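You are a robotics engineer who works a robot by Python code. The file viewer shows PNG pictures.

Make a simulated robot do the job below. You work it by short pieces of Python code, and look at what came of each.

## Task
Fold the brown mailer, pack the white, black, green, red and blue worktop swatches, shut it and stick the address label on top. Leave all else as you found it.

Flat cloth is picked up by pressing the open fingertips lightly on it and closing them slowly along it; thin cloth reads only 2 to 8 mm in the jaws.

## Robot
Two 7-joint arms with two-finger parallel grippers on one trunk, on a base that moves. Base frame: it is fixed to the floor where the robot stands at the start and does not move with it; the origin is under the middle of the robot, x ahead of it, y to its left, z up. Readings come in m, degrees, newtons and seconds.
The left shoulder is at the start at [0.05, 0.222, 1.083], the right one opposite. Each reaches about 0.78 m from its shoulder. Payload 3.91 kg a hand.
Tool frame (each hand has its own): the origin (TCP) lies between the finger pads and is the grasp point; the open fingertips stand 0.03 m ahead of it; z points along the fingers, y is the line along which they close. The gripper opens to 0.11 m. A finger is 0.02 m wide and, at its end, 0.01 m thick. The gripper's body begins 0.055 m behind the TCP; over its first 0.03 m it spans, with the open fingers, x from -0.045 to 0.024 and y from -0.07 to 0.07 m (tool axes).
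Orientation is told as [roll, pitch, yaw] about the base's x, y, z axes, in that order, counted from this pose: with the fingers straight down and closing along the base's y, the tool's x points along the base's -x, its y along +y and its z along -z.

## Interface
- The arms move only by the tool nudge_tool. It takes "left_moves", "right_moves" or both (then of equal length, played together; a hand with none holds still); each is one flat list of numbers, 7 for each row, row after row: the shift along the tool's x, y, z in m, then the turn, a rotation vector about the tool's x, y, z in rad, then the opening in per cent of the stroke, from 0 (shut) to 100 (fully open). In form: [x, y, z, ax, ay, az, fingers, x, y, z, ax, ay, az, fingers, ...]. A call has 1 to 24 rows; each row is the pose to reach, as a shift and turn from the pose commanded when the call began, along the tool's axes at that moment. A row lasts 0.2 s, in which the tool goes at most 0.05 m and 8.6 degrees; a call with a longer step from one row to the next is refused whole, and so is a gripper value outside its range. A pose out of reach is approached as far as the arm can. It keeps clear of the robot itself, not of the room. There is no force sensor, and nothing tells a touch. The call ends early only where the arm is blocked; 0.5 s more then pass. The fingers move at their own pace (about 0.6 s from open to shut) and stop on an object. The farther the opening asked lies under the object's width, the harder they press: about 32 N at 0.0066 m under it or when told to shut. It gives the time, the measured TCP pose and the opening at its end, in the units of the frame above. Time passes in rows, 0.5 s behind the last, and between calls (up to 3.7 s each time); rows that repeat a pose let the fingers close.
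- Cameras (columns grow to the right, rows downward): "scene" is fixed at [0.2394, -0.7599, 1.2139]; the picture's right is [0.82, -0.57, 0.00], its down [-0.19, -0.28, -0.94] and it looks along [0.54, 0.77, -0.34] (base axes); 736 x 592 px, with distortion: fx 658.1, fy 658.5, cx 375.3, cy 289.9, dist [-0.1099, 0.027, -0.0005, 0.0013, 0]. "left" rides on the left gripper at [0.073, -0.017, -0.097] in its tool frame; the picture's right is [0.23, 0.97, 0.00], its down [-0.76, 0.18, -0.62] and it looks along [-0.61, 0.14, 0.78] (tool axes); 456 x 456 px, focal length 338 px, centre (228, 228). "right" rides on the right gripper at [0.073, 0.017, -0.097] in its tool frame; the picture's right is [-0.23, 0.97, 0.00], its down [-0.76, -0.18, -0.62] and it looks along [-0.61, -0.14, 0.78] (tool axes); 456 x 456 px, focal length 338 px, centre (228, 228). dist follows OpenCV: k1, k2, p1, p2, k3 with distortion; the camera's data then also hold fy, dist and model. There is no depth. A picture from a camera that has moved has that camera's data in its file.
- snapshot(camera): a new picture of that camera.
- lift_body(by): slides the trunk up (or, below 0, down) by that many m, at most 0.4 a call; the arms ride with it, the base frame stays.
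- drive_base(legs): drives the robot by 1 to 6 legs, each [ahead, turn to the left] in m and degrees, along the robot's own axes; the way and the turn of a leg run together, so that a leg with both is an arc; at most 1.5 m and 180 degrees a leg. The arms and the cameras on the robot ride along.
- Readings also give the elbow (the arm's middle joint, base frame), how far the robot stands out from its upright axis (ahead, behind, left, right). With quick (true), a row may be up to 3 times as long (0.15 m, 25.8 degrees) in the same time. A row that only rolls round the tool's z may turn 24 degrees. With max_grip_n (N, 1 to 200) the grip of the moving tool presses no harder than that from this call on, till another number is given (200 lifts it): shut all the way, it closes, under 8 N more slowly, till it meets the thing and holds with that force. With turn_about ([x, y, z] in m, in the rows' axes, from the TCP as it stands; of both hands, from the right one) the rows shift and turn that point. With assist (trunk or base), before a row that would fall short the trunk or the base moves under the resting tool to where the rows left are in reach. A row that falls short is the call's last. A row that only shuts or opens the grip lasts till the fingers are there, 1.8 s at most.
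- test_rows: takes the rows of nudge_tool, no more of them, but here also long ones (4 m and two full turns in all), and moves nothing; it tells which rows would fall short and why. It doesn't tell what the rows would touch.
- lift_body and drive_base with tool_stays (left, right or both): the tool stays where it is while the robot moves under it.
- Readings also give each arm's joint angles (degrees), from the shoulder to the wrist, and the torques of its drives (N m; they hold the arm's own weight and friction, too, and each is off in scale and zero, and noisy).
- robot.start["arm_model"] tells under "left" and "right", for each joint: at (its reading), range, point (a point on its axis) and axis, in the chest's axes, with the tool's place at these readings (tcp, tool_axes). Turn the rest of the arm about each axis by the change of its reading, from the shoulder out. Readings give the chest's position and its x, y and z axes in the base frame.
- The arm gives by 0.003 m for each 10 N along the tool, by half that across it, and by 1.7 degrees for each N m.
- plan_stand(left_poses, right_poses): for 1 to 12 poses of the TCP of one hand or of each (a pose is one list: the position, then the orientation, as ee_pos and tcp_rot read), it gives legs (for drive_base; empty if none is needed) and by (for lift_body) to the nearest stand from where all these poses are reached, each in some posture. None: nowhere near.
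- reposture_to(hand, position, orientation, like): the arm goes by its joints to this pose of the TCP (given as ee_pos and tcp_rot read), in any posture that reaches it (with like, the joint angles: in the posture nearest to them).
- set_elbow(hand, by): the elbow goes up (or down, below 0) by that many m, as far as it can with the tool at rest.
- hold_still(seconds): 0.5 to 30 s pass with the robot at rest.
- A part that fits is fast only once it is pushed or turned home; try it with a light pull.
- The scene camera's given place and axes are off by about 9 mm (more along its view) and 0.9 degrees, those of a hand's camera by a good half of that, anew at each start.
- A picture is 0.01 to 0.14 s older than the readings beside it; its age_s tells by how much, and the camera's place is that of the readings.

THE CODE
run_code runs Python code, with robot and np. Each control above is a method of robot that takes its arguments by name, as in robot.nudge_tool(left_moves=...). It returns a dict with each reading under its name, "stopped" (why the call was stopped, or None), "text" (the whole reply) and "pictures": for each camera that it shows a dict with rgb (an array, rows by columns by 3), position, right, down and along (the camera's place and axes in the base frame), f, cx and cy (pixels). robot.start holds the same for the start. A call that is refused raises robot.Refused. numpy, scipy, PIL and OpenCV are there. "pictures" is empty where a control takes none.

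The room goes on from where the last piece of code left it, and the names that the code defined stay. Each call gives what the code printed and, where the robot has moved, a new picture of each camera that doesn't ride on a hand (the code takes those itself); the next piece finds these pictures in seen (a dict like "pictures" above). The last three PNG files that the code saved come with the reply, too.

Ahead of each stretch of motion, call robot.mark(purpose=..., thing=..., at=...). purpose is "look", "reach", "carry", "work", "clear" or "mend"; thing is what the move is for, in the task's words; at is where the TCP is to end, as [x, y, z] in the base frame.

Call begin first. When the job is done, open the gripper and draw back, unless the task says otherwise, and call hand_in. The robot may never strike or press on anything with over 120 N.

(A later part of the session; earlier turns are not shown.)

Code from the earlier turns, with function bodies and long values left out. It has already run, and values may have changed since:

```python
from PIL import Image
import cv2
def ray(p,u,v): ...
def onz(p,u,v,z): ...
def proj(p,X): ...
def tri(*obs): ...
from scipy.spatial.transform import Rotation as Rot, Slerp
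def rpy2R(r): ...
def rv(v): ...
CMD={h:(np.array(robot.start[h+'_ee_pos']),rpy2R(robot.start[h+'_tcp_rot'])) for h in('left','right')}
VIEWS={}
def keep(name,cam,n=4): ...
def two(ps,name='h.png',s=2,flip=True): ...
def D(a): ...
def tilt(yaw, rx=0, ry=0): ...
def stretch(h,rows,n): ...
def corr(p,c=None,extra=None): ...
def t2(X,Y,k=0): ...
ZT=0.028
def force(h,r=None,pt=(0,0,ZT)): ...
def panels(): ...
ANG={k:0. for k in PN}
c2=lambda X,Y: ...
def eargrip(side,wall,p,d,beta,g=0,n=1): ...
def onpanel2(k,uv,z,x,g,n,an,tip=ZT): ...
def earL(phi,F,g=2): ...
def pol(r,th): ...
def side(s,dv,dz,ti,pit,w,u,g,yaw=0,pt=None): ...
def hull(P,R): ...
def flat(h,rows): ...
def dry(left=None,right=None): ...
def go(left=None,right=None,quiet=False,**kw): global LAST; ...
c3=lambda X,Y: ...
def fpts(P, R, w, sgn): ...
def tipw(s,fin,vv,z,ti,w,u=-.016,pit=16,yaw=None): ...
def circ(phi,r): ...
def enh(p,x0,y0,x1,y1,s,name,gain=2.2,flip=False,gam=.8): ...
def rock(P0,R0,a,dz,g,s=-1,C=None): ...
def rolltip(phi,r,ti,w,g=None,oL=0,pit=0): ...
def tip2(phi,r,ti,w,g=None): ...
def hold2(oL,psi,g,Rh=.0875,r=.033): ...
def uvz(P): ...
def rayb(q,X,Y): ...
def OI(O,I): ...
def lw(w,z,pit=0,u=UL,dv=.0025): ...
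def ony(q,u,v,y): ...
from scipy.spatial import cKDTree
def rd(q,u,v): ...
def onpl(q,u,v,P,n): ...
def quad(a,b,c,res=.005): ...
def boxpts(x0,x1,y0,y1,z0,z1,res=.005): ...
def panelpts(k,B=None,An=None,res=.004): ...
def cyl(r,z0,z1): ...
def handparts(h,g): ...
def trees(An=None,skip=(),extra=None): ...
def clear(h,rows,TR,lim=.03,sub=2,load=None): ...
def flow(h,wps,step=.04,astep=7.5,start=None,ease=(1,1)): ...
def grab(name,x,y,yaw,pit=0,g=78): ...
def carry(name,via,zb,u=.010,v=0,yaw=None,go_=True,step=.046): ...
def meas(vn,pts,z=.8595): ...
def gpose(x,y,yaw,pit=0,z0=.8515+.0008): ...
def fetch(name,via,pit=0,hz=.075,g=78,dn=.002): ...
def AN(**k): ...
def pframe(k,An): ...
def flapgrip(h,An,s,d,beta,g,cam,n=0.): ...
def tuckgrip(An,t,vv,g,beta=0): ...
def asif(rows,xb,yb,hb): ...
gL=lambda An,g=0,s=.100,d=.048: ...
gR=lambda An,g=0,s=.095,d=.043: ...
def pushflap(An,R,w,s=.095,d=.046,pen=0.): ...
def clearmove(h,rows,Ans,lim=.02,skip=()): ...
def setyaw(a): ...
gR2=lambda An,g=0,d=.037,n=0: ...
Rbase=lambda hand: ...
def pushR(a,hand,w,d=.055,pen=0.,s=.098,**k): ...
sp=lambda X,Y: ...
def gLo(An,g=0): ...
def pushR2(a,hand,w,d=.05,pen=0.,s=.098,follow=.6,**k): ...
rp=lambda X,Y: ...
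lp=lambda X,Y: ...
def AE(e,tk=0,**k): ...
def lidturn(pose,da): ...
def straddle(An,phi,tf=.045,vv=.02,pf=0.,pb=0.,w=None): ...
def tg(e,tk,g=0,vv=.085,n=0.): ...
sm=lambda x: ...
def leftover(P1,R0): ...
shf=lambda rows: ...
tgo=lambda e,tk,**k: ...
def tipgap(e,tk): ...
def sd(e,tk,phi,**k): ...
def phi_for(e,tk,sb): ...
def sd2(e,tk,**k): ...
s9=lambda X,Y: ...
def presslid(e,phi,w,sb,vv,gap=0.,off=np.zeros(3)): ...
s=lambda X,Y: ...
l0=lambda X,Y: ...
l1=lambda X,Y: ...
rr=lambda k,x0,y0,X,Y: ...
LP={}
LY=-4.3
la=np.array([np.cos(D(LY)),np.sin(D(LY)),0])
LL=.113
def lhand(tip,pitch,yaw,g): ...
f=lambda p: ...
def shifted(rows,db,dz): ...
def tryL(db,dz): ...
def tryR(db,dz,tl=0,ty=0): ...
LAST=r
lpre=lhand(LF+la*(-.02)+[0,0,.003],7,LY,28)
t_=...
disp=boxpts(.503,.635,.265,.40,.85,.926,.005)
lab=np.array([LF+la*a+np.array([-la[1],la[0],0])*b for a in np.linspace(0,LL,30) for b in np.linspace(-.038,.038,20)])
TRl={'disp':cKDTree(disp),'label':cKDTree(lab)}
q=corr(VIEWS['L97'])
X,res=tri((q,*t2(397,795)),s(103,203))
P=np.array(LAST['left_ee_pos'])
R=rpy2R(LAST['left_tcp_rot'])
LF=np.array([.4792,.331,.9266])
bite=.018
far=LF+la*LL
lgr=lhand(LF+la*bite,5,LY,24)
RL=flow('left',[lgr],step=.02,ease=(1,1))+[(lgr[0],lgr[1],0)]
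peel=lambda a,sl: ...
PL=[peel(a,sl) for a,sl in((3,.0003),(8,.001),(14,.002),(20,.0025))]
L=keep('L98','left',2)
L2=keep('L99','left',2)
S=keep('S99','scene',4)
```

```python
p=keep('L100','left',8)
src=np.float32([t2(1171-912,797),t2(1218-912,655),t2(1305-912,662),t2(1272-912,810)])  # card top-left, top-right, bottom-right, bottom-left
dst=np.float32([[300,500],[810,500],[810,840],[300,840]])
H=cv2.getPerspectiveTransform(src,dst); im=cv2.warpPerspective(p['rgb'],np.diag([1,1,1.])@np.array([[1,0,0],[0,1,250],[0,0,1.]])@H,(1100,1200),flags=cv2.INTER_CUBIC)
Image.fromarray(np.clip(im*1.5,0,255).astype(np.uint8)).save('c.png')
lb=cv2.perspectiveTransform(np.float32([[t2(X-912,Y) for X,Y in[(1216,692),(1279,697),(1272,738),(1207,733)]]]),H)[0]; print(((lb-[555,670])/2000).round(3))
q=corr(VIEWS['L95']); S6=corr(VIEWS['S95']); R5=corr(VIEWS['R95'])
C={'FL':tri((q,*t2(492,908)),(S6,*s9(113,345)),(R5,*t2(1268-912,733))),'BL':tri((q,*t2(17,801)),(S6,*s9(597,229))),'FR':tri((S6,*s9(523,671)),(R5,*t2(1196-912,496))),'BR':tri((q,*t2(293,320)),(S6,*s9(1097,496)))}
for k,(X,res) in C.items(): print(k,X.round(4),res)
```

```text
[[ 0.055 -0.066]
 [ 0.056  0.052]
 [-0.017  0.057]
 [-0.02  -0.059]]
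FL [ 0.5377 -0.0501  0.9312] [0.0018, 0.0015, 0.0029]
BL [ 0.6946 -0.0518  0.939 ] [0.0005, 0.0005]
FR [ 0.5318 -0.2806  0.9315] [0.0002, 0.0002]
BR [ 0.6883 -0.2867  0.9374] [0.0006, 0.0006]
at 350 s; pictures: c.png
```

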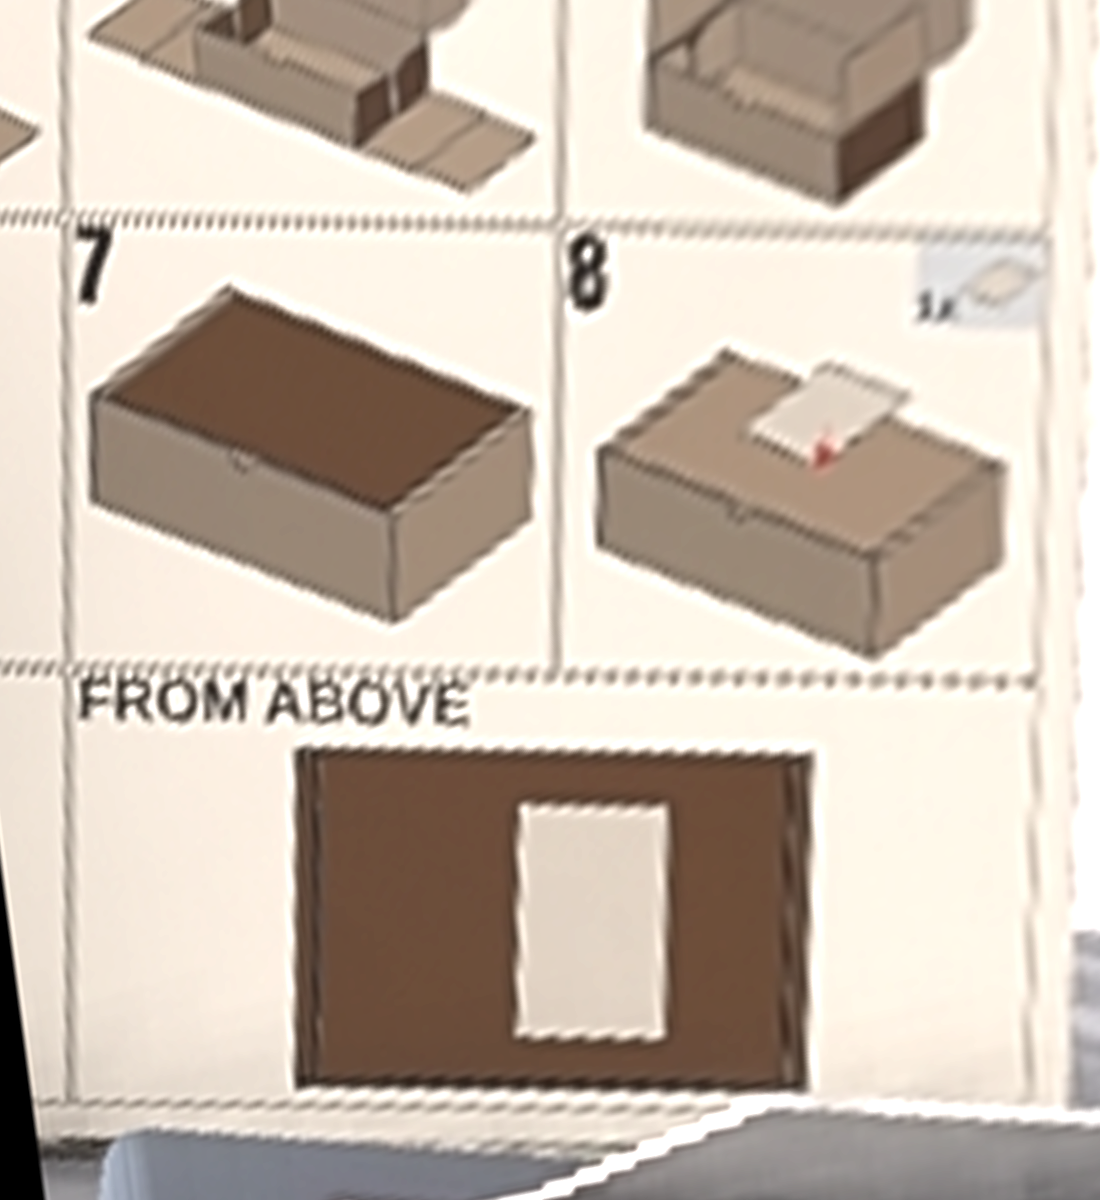

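```python
BY=-1.5; ba=np.array([np.cos(D(BY)),np.sin(D(BY)),0]); zl=lambda x:.9316+.043*(x-.535)
LC=np.array([.611,-.1863,0]); onl=lambda a,h=0:(lambda P:np.array([P[0],P[1],zl(P[0])+h]))(LC+ba*a)
FAR=onl(LL/2)
layp=lambda a,pitch,h=0,c=.095,g=0: lhand(FAR+[0,0,h]-c*(ba*np.cos(D(a))-np.array([0,0,np.sin(D(a))])),pitch,BY,g)
hov=layp(25,25,.03)
P,R=CMD['left']
RL=flow('left',[lhand((.512,.326,.995),27,LY,0),lhand((.535,.22,1.03),27,-4,0),lhand((.575,-.10,1.025),26,-2,0),hov],step=.045,ease=(1,2))
def rhand(tip,ty,g,rx=0):
    R=rv([0,0,D(BY)])@tilt(180,rx,-ty); 
    c=R@np.array([-.0097,0,ZT])      # the tips' edge on the robot's side is the lowest
    return (np.array(tip)-c,R,g)
rh=rhand(onl(.05,.075),20,31); print(rh[1].round(2))
Pr,Rr=CMD['right']; Rm=Rr@rv(Rot.from_matrix(Rr.T@rh[1]).as_rotvec()*.55)
RR=flow('right',[((.53,-.33,1.06),Rm,20),rh],step=.04,astep=7.5,ease=(1,2))
n=max(len(RL),len(RR)); print(len(RL),len(RR)); RL=stretch('left',RL,n); RR=stretch('right',RR,n)
t_=dry(RL,RR)
ANG.update(AE(-2.4,84)); clear('right',RR,trees(ANG),.05)
load=np.array([[x,-d,.028+z] for x in(-.038,0,.038) for z,d in((.03,.002),(.06,.008),(.095,.02))]); clear('left',RL[2:],dict(trees(ANG),disp=TRl['disp']),.05,load=load)
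pr=[rhand(onl(a),20,31) for a in(.05,.035)]
dry([hov,layp(18,22),layp(10,17),layp(10,17)],[rh,rh]+pr)
```

```text
[[ 0.94 -0.03  0.34]
 [-0.02 -1.   -0.01]
 [ 0.34 -0.   -0.94]]
15 15
dry 15 rows: every row is in reach
right clearance: {}
left clearance: {'load-disp': (36, 0), 'load-walls': (29, 8.5), 'load-lid': (14, 12), 'load-dL': (33, 8.5)}
dry 4 rows: every row is in reach
at 350 s; pictures: scene
```

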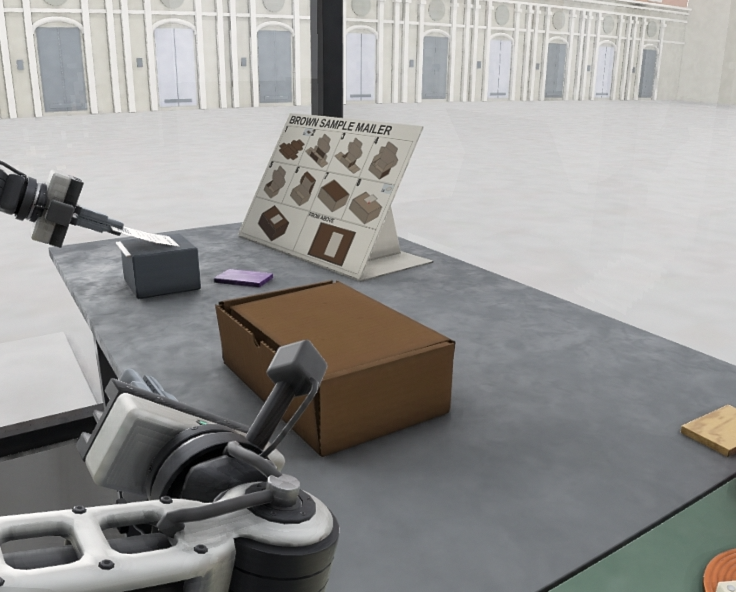

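```python
robot.mark(purpose='carry',thing='address label',at=RL[-1][0].tolist())
k=6
go(RL[:k],RR[:k])
S=keep('S101','scene',4); L=keep('L101','left',3); enh(S,60,130,280,310,5,'s.png',gain=1,gam=1); two([L])
```

```text
left [0.522, 0.149, 1.0431] [63.1, 0.2, -93.8] w 0.0002 err mm [0.4 1.2 0.6] deg [ 0.2  0.1 -0.3] q [117, 46, -113, 117, 41, -59, -4] tq [12.01, -2.22, 5.48, -2.55, -0.6, 0.25, 0.13]
right [0.4853, -0.3418, 1.0557] [-47.5, 40.3, -171.5] w 0.0176 err mm [ 0.3 -1.4  0.9] deg [-0.   0.3 -0. ] q [96, 72, -84, 80, -39, 71, -22] tq [9.38, -0.59, 6.4, 0.31, 0.89, -0.22, -0.2]
t 351.9 chest [-0.0274, -0.0186, 1.0821]
at 352 s; pictures: scene, s.png, h.png
```

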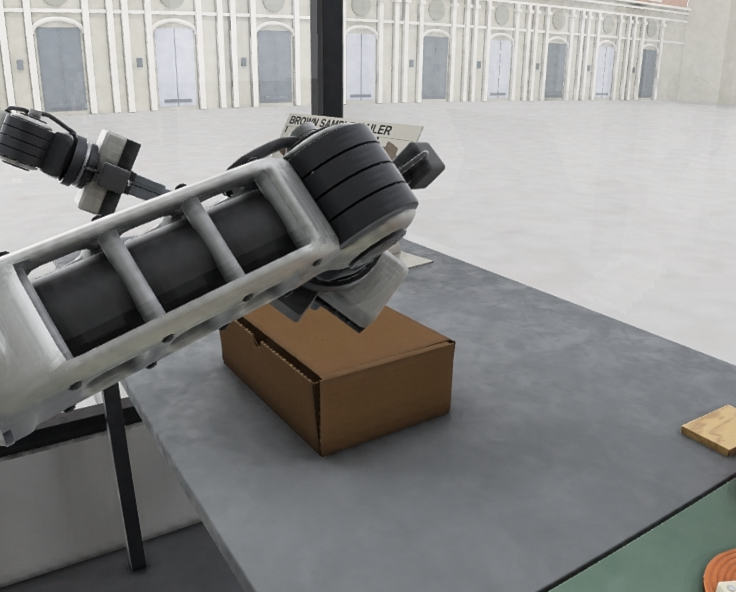

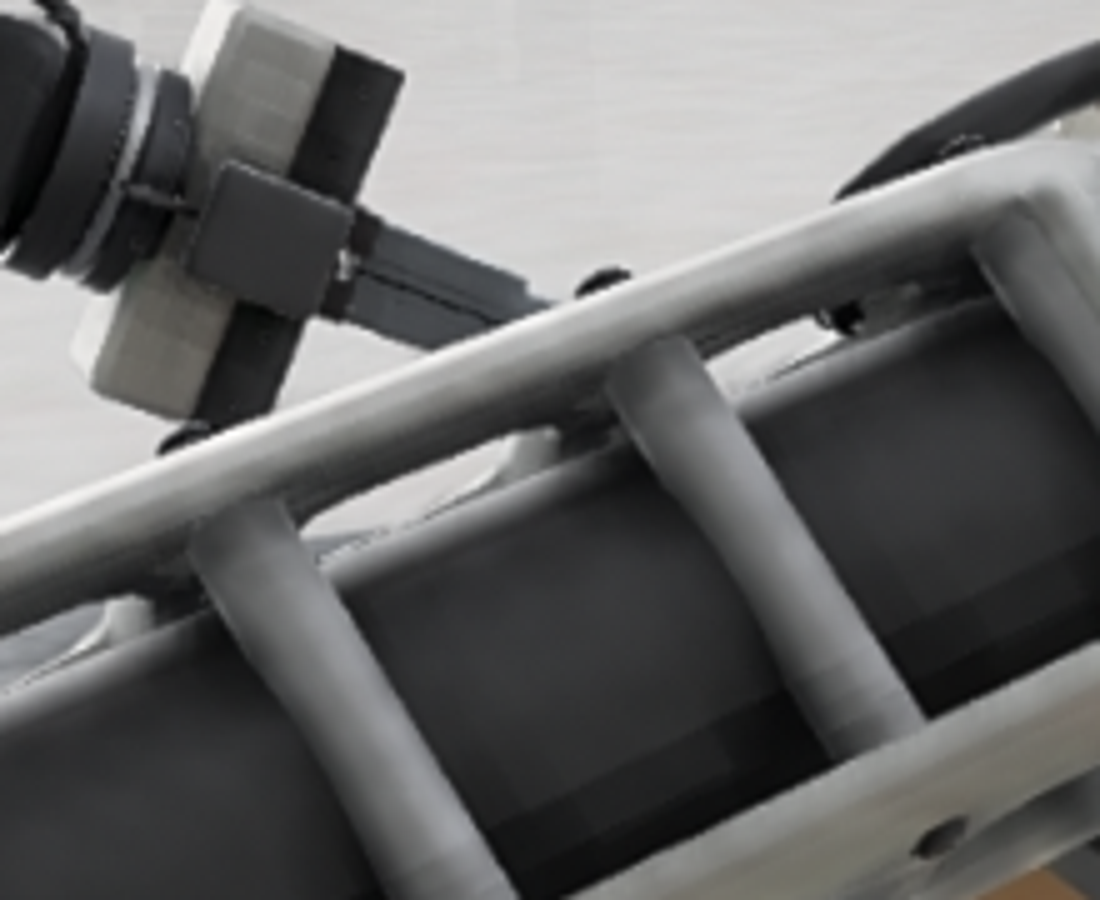

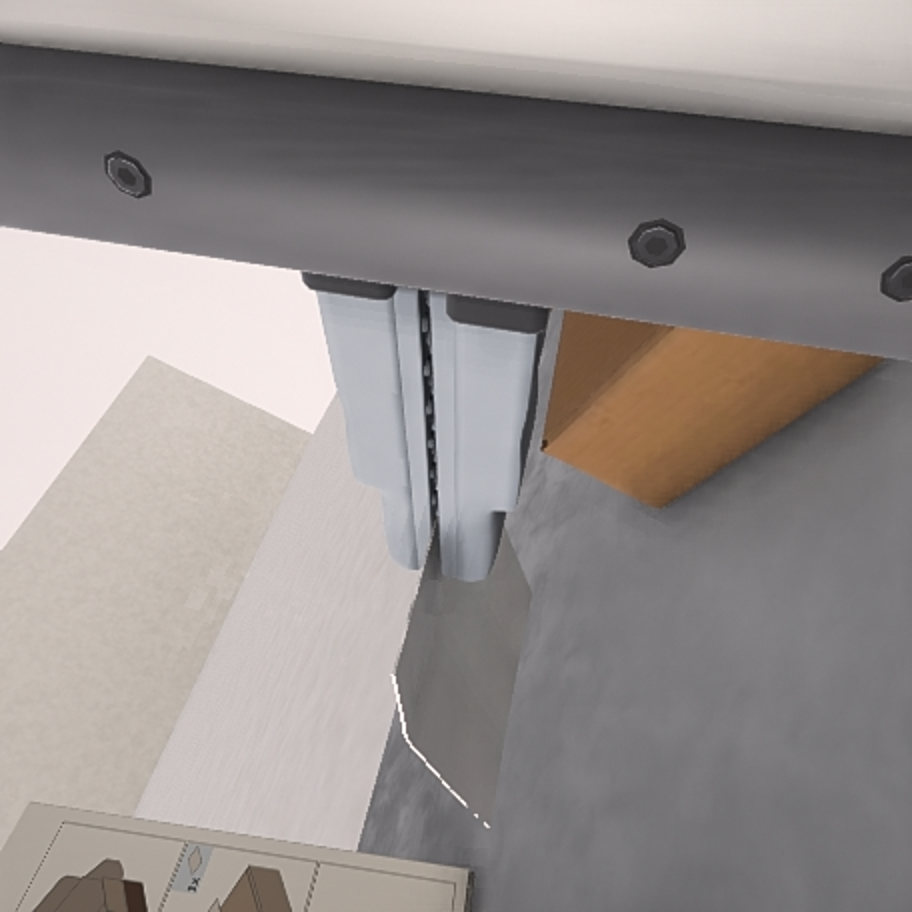

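```python
q=corr(VIEWS['L101']); P=np.array(LAST['left_ee_pos']);R=rpy2R(LAST['left_tcp_rot'])
def intool(X,Y,ax,val):
    o,d=ray(q,*t2(X,Y)); o=(o-P)@R; d=d@R; return (o+d*(val-o[ax])/d[ax]).round(4)
print('near-left on y=0',intool(393,675,1,0),' on z=.009',intool(393,675,2,.009))
for xl in(.036,.038,.040):
    print(xl,[intool(X,Y,0,xl).tolist() for X,Y in[(393,675),(407,740),(440,777),(465,803),(489,826)]],intool(530,598,0,xl-.076))
enh(VIEWS['L101'],170,20,280,210,6,'l.png',gain=1.6,gam=1,flip=True)
R_=keep('R101','right',3); two([R_])
```

```text
near-left on y=0 [0.0416 0.     0.0016]  on z=.009 [0.0392 0.0013 0.009 ]
0.036 [[0.036, 0.003, 0.0184], [0.036, 0.003, 0.0578], [0.036, -0.0039, 0.0842], [0.036, -0.0104, 0.1066], [0.036, -0.018, 0.1297]] [-0.04   -0.0177  0.1282]
0.038 [[0.038, 0.002, 0.0124], [0.038, 0.0019, 0.0499], [0.038, -0.0046, 0.0749], [0.038, -0.0108, 0.0962], [0.038, -0.018, 0.1181]] [-0.038  -0.0177  0.1242]
0.04 [[0.04, 0.0009, 0.0065], [0.04, 0.0009, 0.042], [0.04, -0.0053, 0.0656], [0.04, -0.0112, 0.0858], [0.04, -0.018, 0.1066]] [-0.036  -0.0177  0.1203]
at 352 s; pictures: l.png, h.png
```

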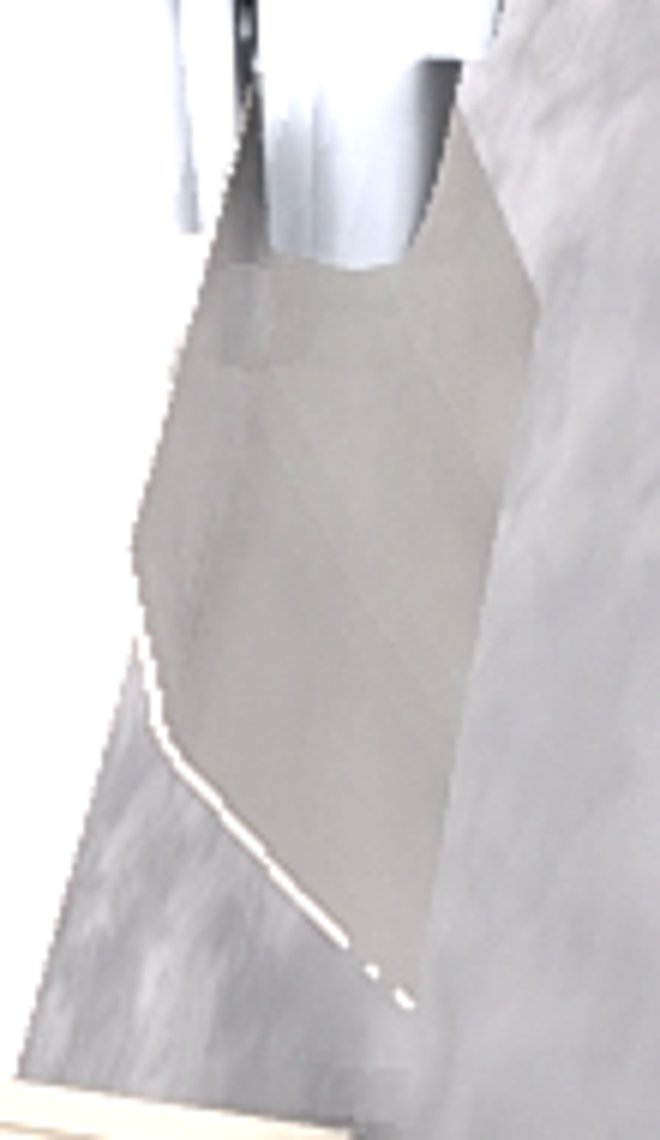

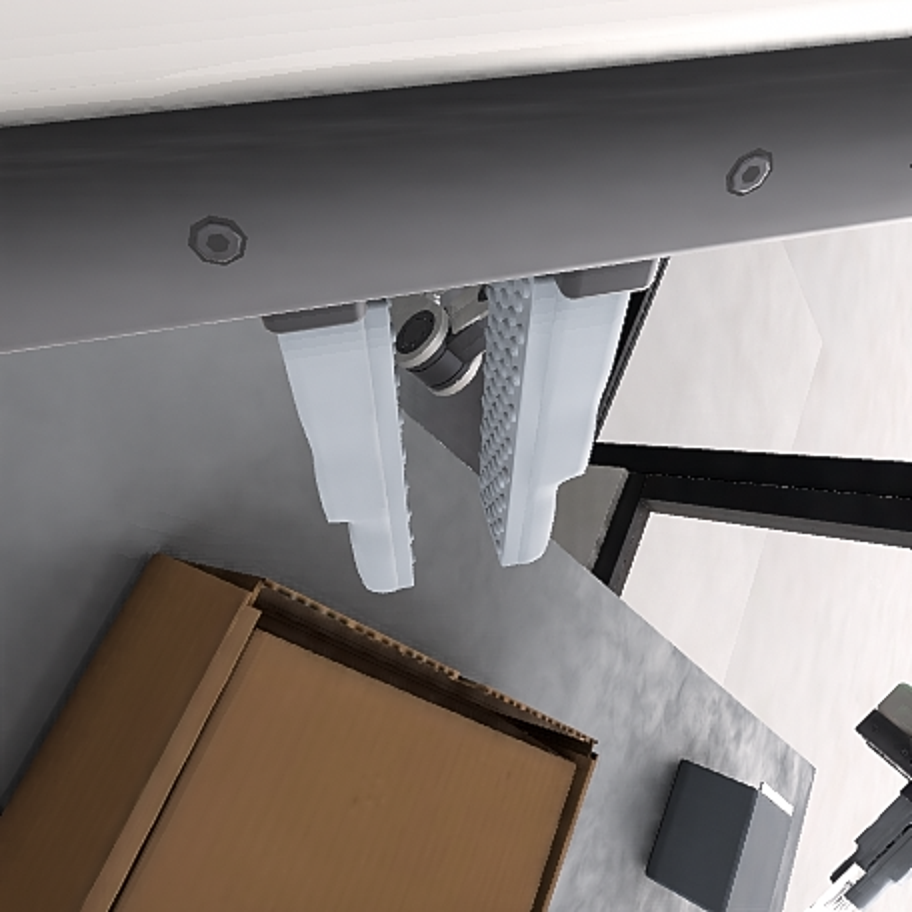

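```python
hov=layp(27,16,.016)
RL=flow('left',[lhand((.578,-.08,1.02),20,-2,0),hov],step=.042,ease=(1,2))
rh=rhand(onl(.048,.055),20,31)
RR=flow('right',[(rh[0]+[-.03,-.05,.035],CMD['right'][1]@rv(Rot.from_matrix(CMD['right'][1].T@rh[1]).as_rotvec()*.7),28),rh],step=.04,astep=7.5,ease=(1,2))
n=max(len(RL),len(RR)); print(len(RL),len(RR)); RL=stretch('left',RL,n); RR=stretch('right',RR,n)
load=np.array([[x,-d,z] for x in(-.038,0,.038) for z,d in((.05,0),(.085,.009),(.121,.021))])
clear('left',RL,trees(ANG),.05,load=load); clear('right',RR,trees(ANG),.06)
assert 'short' not in dry(RL,RR)
robot.mark(purpose='carry',thing='address label',at=RL[-1][0].tolist())
go(RL,RR)
S=keep('S102','scene',4); L=keep('L102','left',3); R_=keep('R102','right',3); two([L,R_]); enh(S,205,230,465,460,4.5,'s.png',gain=1.3)
```

```text
10 10
left clearance: {'load-walls': (32, 5), 'load-lid': (15, 9), 'load-dL': (35, 5.5), 'body-walls': (42, 9)}
right clearance: {'fing-lid': (57, 9)}
dry 10 rows: every row is in reach
left [0.5573, -0.1852, 1.0045] [73.9, 0.2, -91.6] w 0.0002 err mm [ 1.3 -0.3  0.4] deg [ 0.2  0.1 -0.1] q [100, -20, -109, 62, 32, -72, 10] tq [13.54, 1.02, 4.27, -2.54, -0.86, 0.02, 0.16]
right [0.659, -0.1889, 1.0214] [0.2, 20.1, 178.7] w 0.0335 err mm [ 0.5 -1.4 -0.2] deg [-0.2 -0.1  0.1] q [106, 8, -108, 25, -76, 78, 19] tq [16.44, 0.43, 2.41, -1.62, -0.02, -0.2, -0.08]
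t 354.7 chest [-0.0265, -0.0185, 1.0806]
at 355 s; pictures: scene, h.png, s.png
```

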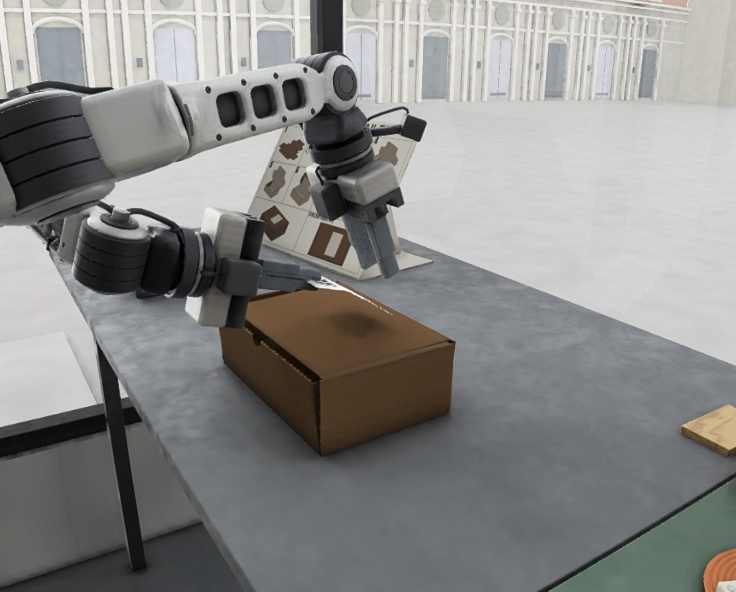

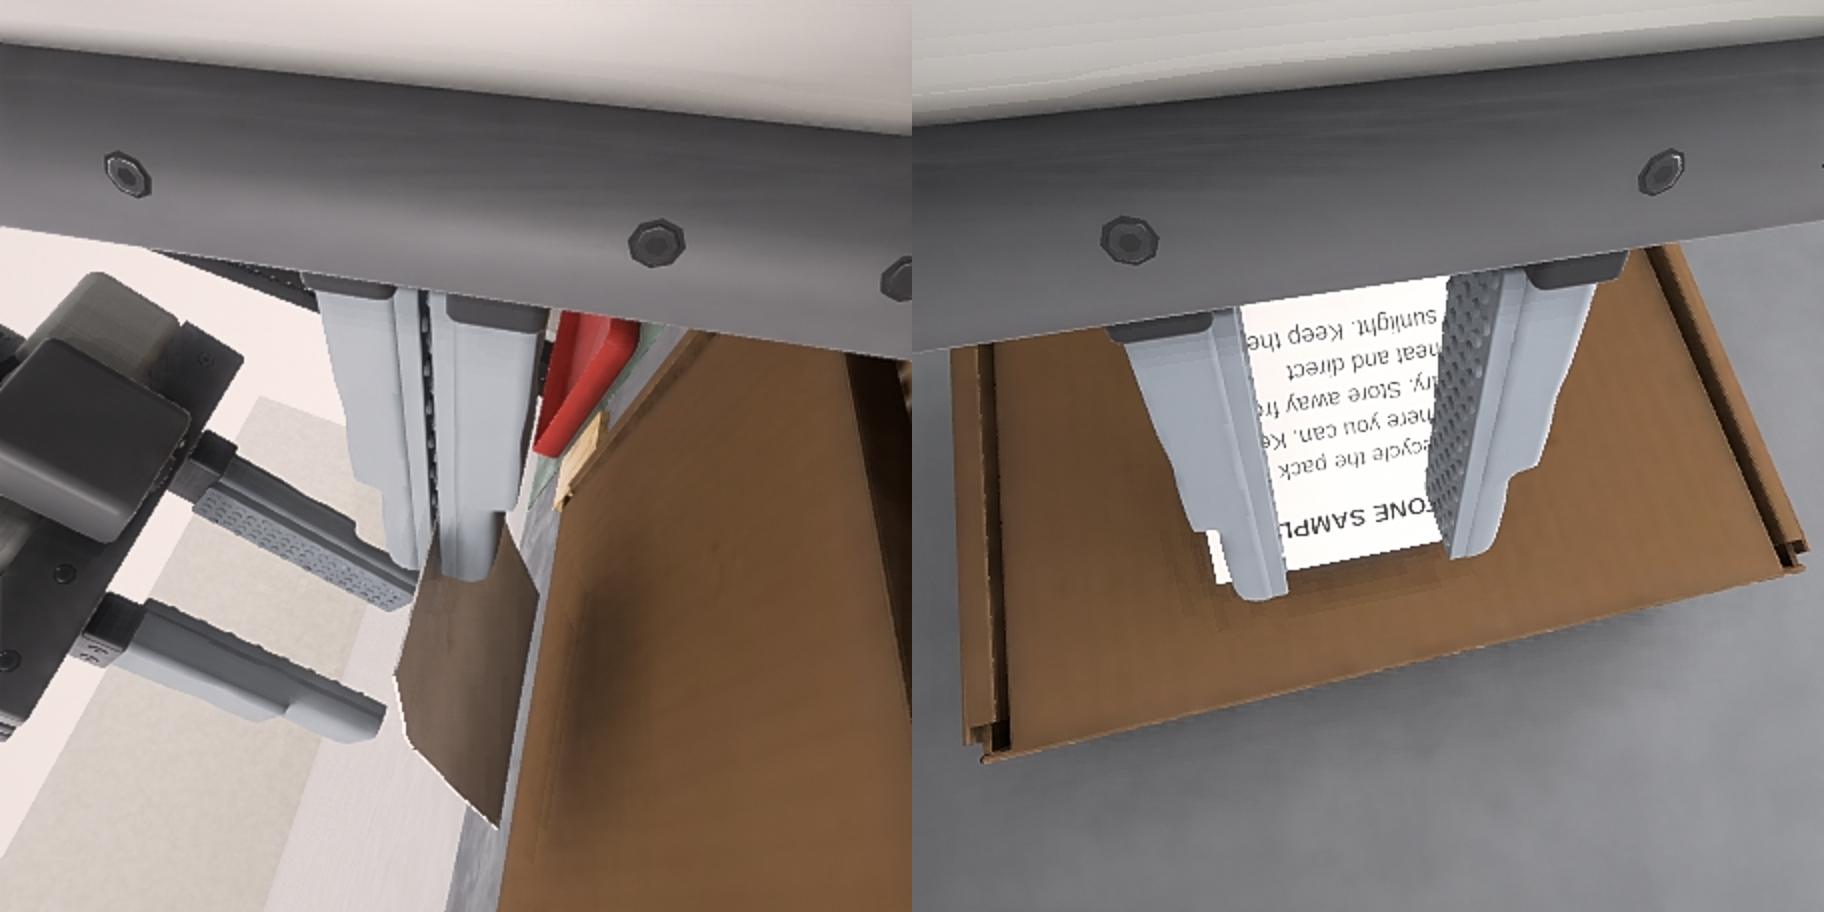

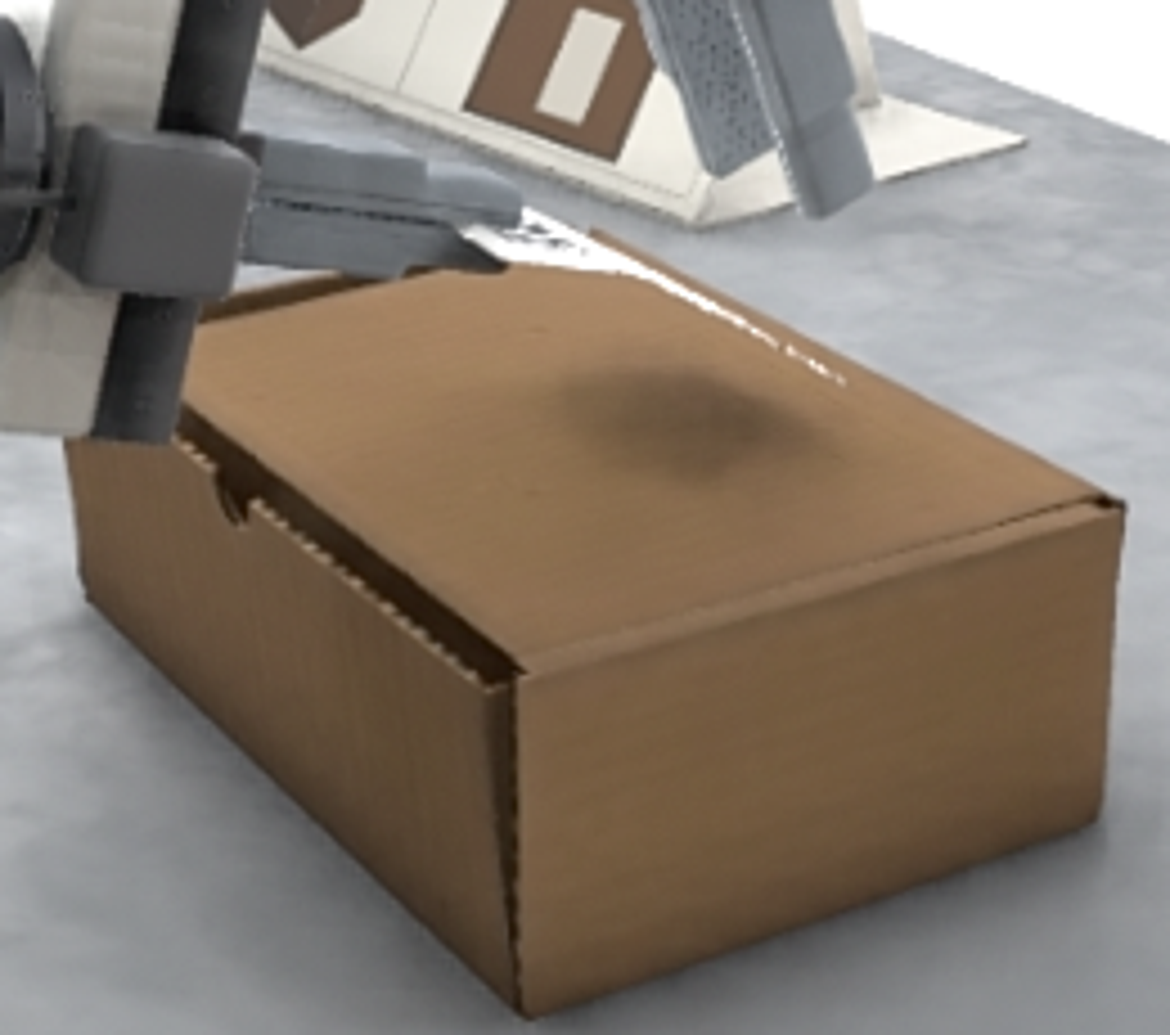

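```python
qL,qR,qS=[corr(VIEWS[k]) for k in('L102','R102','S102')]
X,res=tri((qL,*t2(539,596)),(qR,*t2(1217-912,584)),(qS,*s9(846,382))); print('far right',X.round(4),res,'want',(FAR+[-.001,-.038,0]).round(4))
a=onz(qR,*t2(1217-912,584),X[2]); b=onz(qR,*t2(1440-912,541),X[2]); print('edge',a.round(4),b.round(4),'yaw',np.degrees(np.arctan2(-(b-a)[0],(b-a)[1])).round(1))
a=onz(qR,*t2(986-912,763),.938); b=onz(qR,*t2(1803-912,572),.938); print('back wall',a.round(4),b.round(4),((a+b)/2).round(4),'yaw',np.degrees(np.arctan2(-(b-a)[0],(b-a)[1])).round(1))
```

```text
far right [ 0.6623 -0.2227  0.9504] [0.0015, 0.0021, 0.0018] want [ 0.6665 -0.2258  0.9373]
edge [ 0.6644 -0.2226  0.9504] [ 0.6669 -0.159   0.9504] yaw -2.2
back wall [ 0.6946 -0.2904  0.938 ] [ 0.7006 -0.0461  0.938 ] [ 0.6976 -0.1682  0.938 ] yaw -1.4
at 355 s; pictures: none, as the robot has not moved
```

```python
FAR=onl(LL/2)+[.001,-.001,0]; BYl=BY
def layp(a,pitch,h=0,c=.095,g=0): return lhand(FAR+[0,0,h]-c*(ba*np.cos(D(a))-np.array([0,0,np.sin(D(a))])),pitch,BY+.6,g)
RL=[layp(27,16,.009),layp(27,16,.001),layp(21,17.5),layp(14,19,c=.0948),layp(9,20,c=.0945),layp(7.5,20,c=.0944)]
print('left tip above lid',(RL[-1][0]+RL[-1][1][:,2]*ZT)[2]-zl((RL[-1][0]+RL[-1][1][:,2]*ZT)[0]))
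AP=.040
RR=[rhand(onl(a,h),20,31) for a,h in((.048,.054),(.047,.049),(.046,.041),(.044,.031),(.042,.02),(.041,.010),(AP,.003),(AP,-.0018),(AP,-.0018))]
clear('left',RL,trees(ANG),.03)
assert 'short' not in dry(RL,RR)
robot.mark(purpose='carry',thing='address label',at=RL[-1][0].tolist())
go(RL,RR); print(force('left'),force('right'))
S=keep('S103','scene',4); L=keep('L103','left',3); R_=keep('R103','right',3); two([L,R_]); enh(S,205,230,465,460,4.5,'s.png',gain=1.1,gam=1)
```

```text
left tip above lid 0.0163017664404842
left clearance: {'fing-lid': (8, 5), 'fing-walls': (13, 5), 'fing-tuck': (15, 5)}
dry 9 rows: every row is in reach
left [0.5482, -0.1852, 0.9595] [70.1, 0.0, -91.1] w 0.0002 err mm [-0.4  0.7  0.3] deg [-0.  -0.1 -0.2] q [96, -21, -111, 61, 33, -72, 12] tq [13.13, -0.26, 3.74, -2.9, -0.74, -0.11, 0.11]
right [0.6493, -0.1886, 0.966] [0.1, 20.1, 178.5] w 0.0335 err mm [-1.2 -1.3  1.6] deg [-0.1 -0.1 -0. ] q [103, 15, -110, 41, -78, 71, 28] tq [12.72, -0.44, 2.61, -1.91, -0.17, -0.14, -0.16]
t 356.6 chest [-0.027, -0.0183, 1.0809]
[ 1.8 -0.2 -1.2] [ 2.4 -0.4 -5.5]
at 357 s; pictures: scene, h.png, s.png
```

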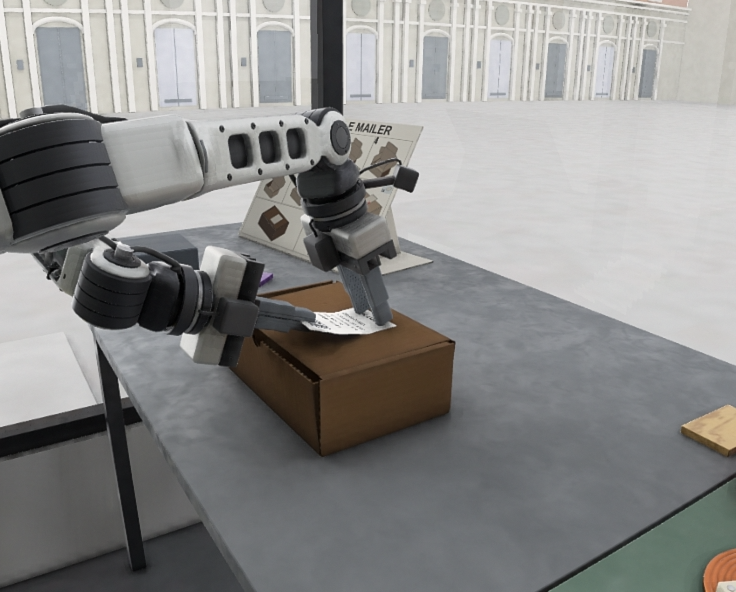

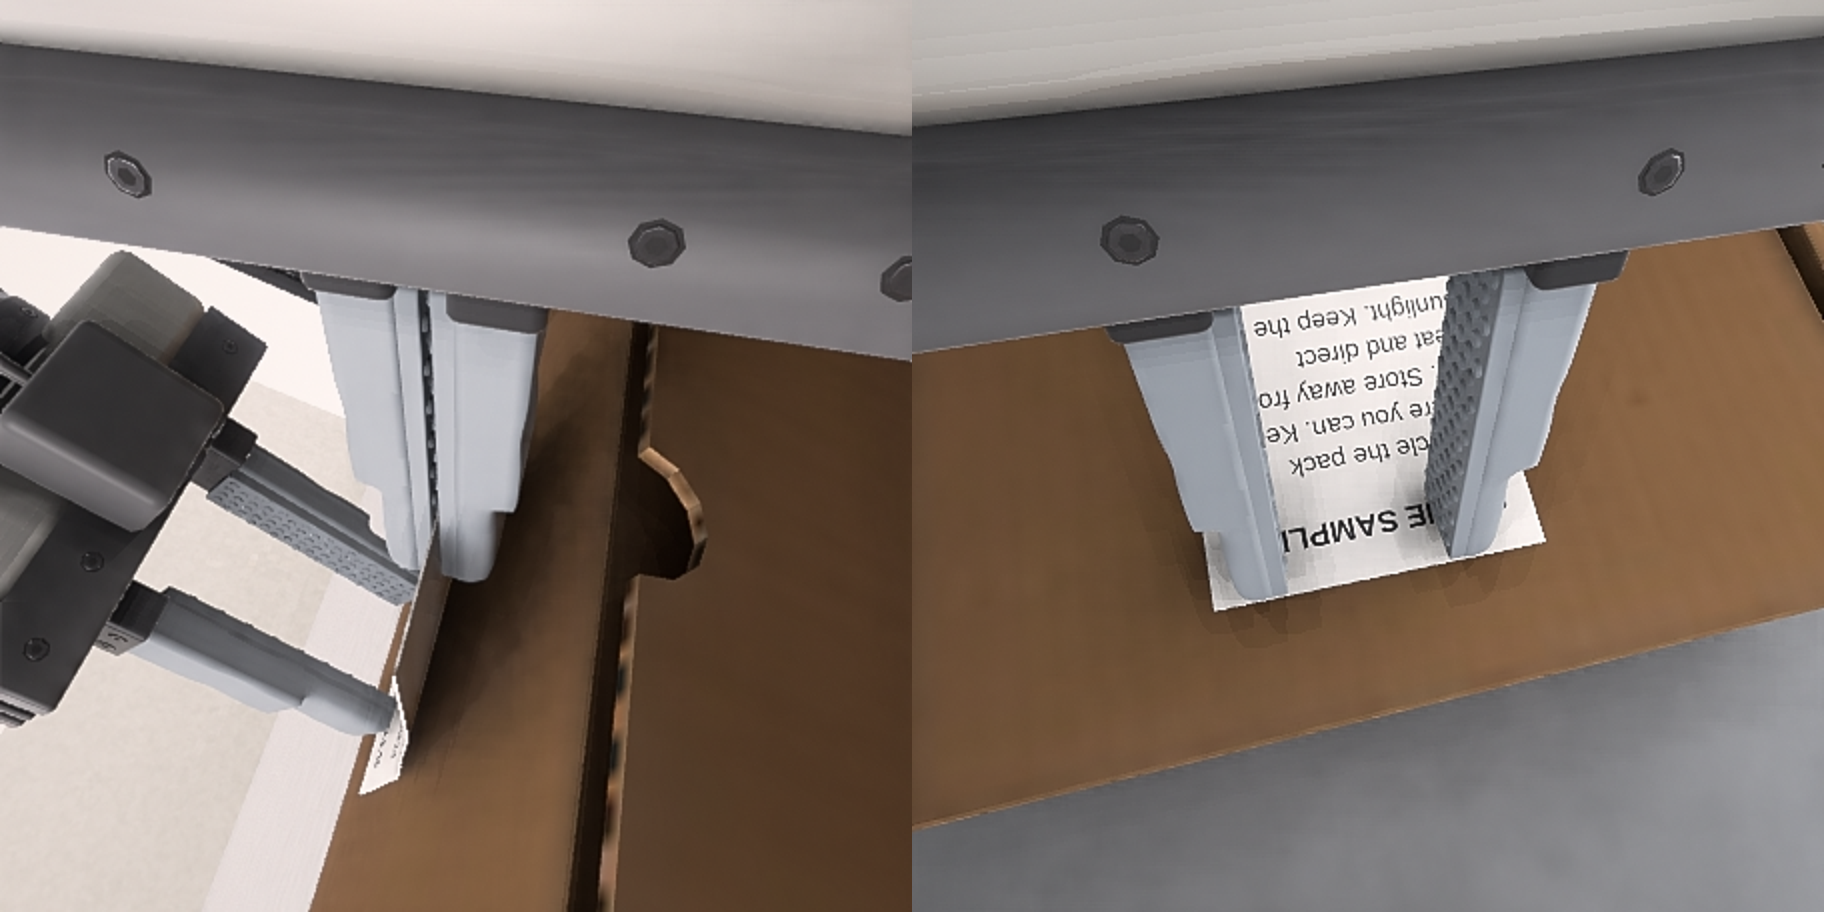

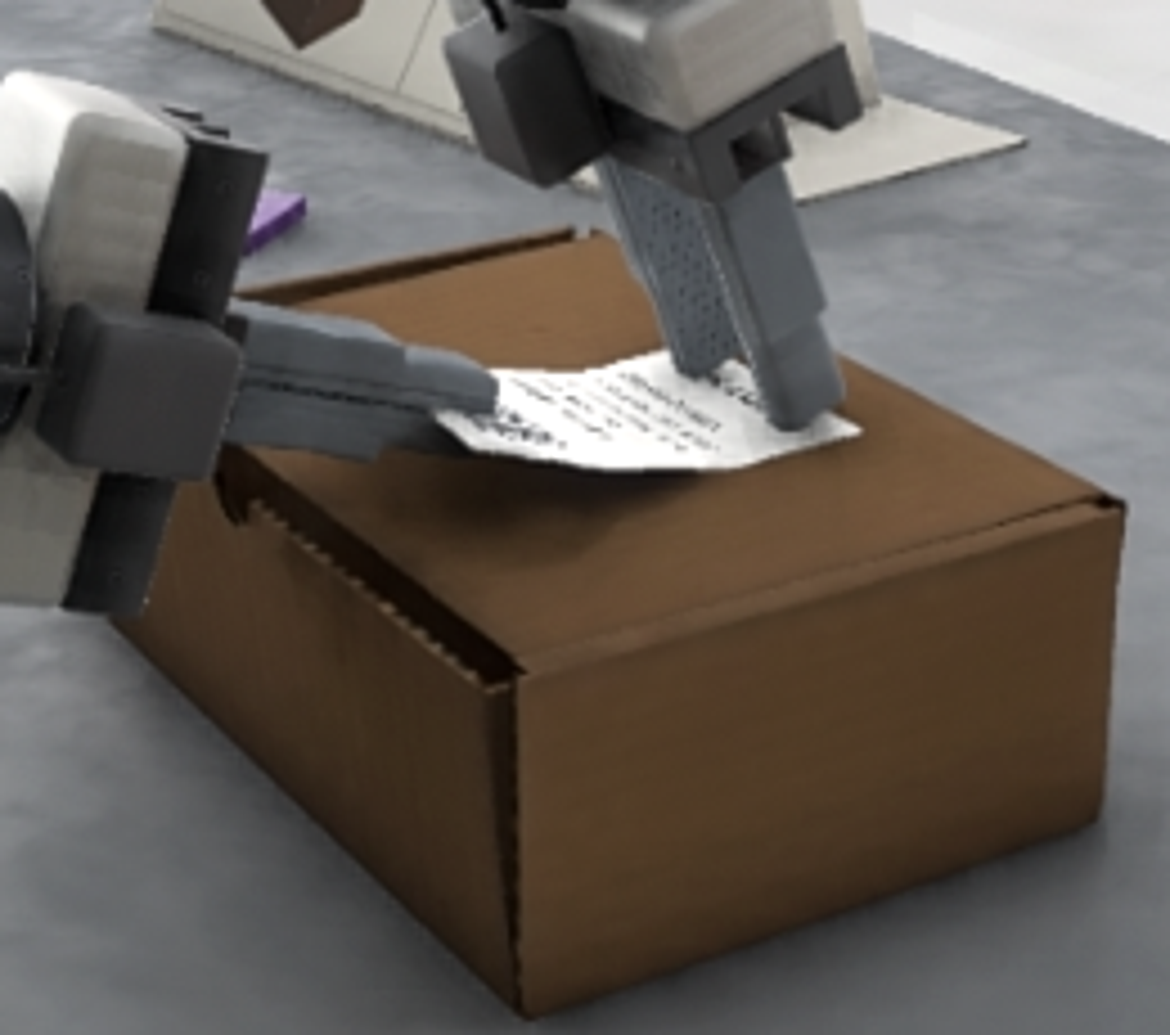

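```python
P,R=CMD['left']; z=R[:,2]; y=R[:,1]
RL=[(P+y*.003,R,7),(P+y*.003-z*.008,R,7),(P+y*.003-z*.024,R,7)]
RL+=flow('left',[(P+y*.003-z*.07+[0,.01,0],R,12),((.42,-.09,1.04),R,100)],start=RL[-1],step=.035,ease=(0,2))
clear('left',RL,trees(ANG),.02)
assert 'short' not in dry(RL)
robot.mark(purpose='clear',thing='address label',at=RL[-1][0].tolist())
go(RL,None); print(force('right'))
S=keep('S104','scene',4); L=keep('L104','left',3); R_=keep('R104','right',3); two([L,R_]); enh(S,205,230,465,460,4.5,'s.png',gain=1.1,gam=1)
```

```text
left clearance: {'fing-walls': (12, 2), 'fing-lid': (7, 0), 'fing-tuck': (14, 0)}
dry 10 rows: every row is in reach
left [0.4222, -0.0893, 1.039] [69.8, 0.1, -91.0] w 0.11 err mm [ 2.2  0.7 -1. ] deg [ 0.1  0.2 -0.1] q [111, -1, -101, 110, 40, -97, 21] tq [11.15, 1.83, 4.98, -2.77, -0.87, -0.09, 0.14]
right [0.6495, -0.1887, 0.9659] [0.1, 20.1, 178.5] w 0.0335 err mm [-1.  -1.4  1.5] deg [-0.1 -0.1 -0. ] q [103, 15, -110, 41, -78, 71, 28] tq [13.41, -0.07, 2.74, -1.34, -0.1, -0.01, -0.15]
t 359.5 chest [-0.0265, -0.0191, 1.0823]
[ 1.2 -0.2 -4.5]
at 360 s; pictures: scene, h.png, s.png
```

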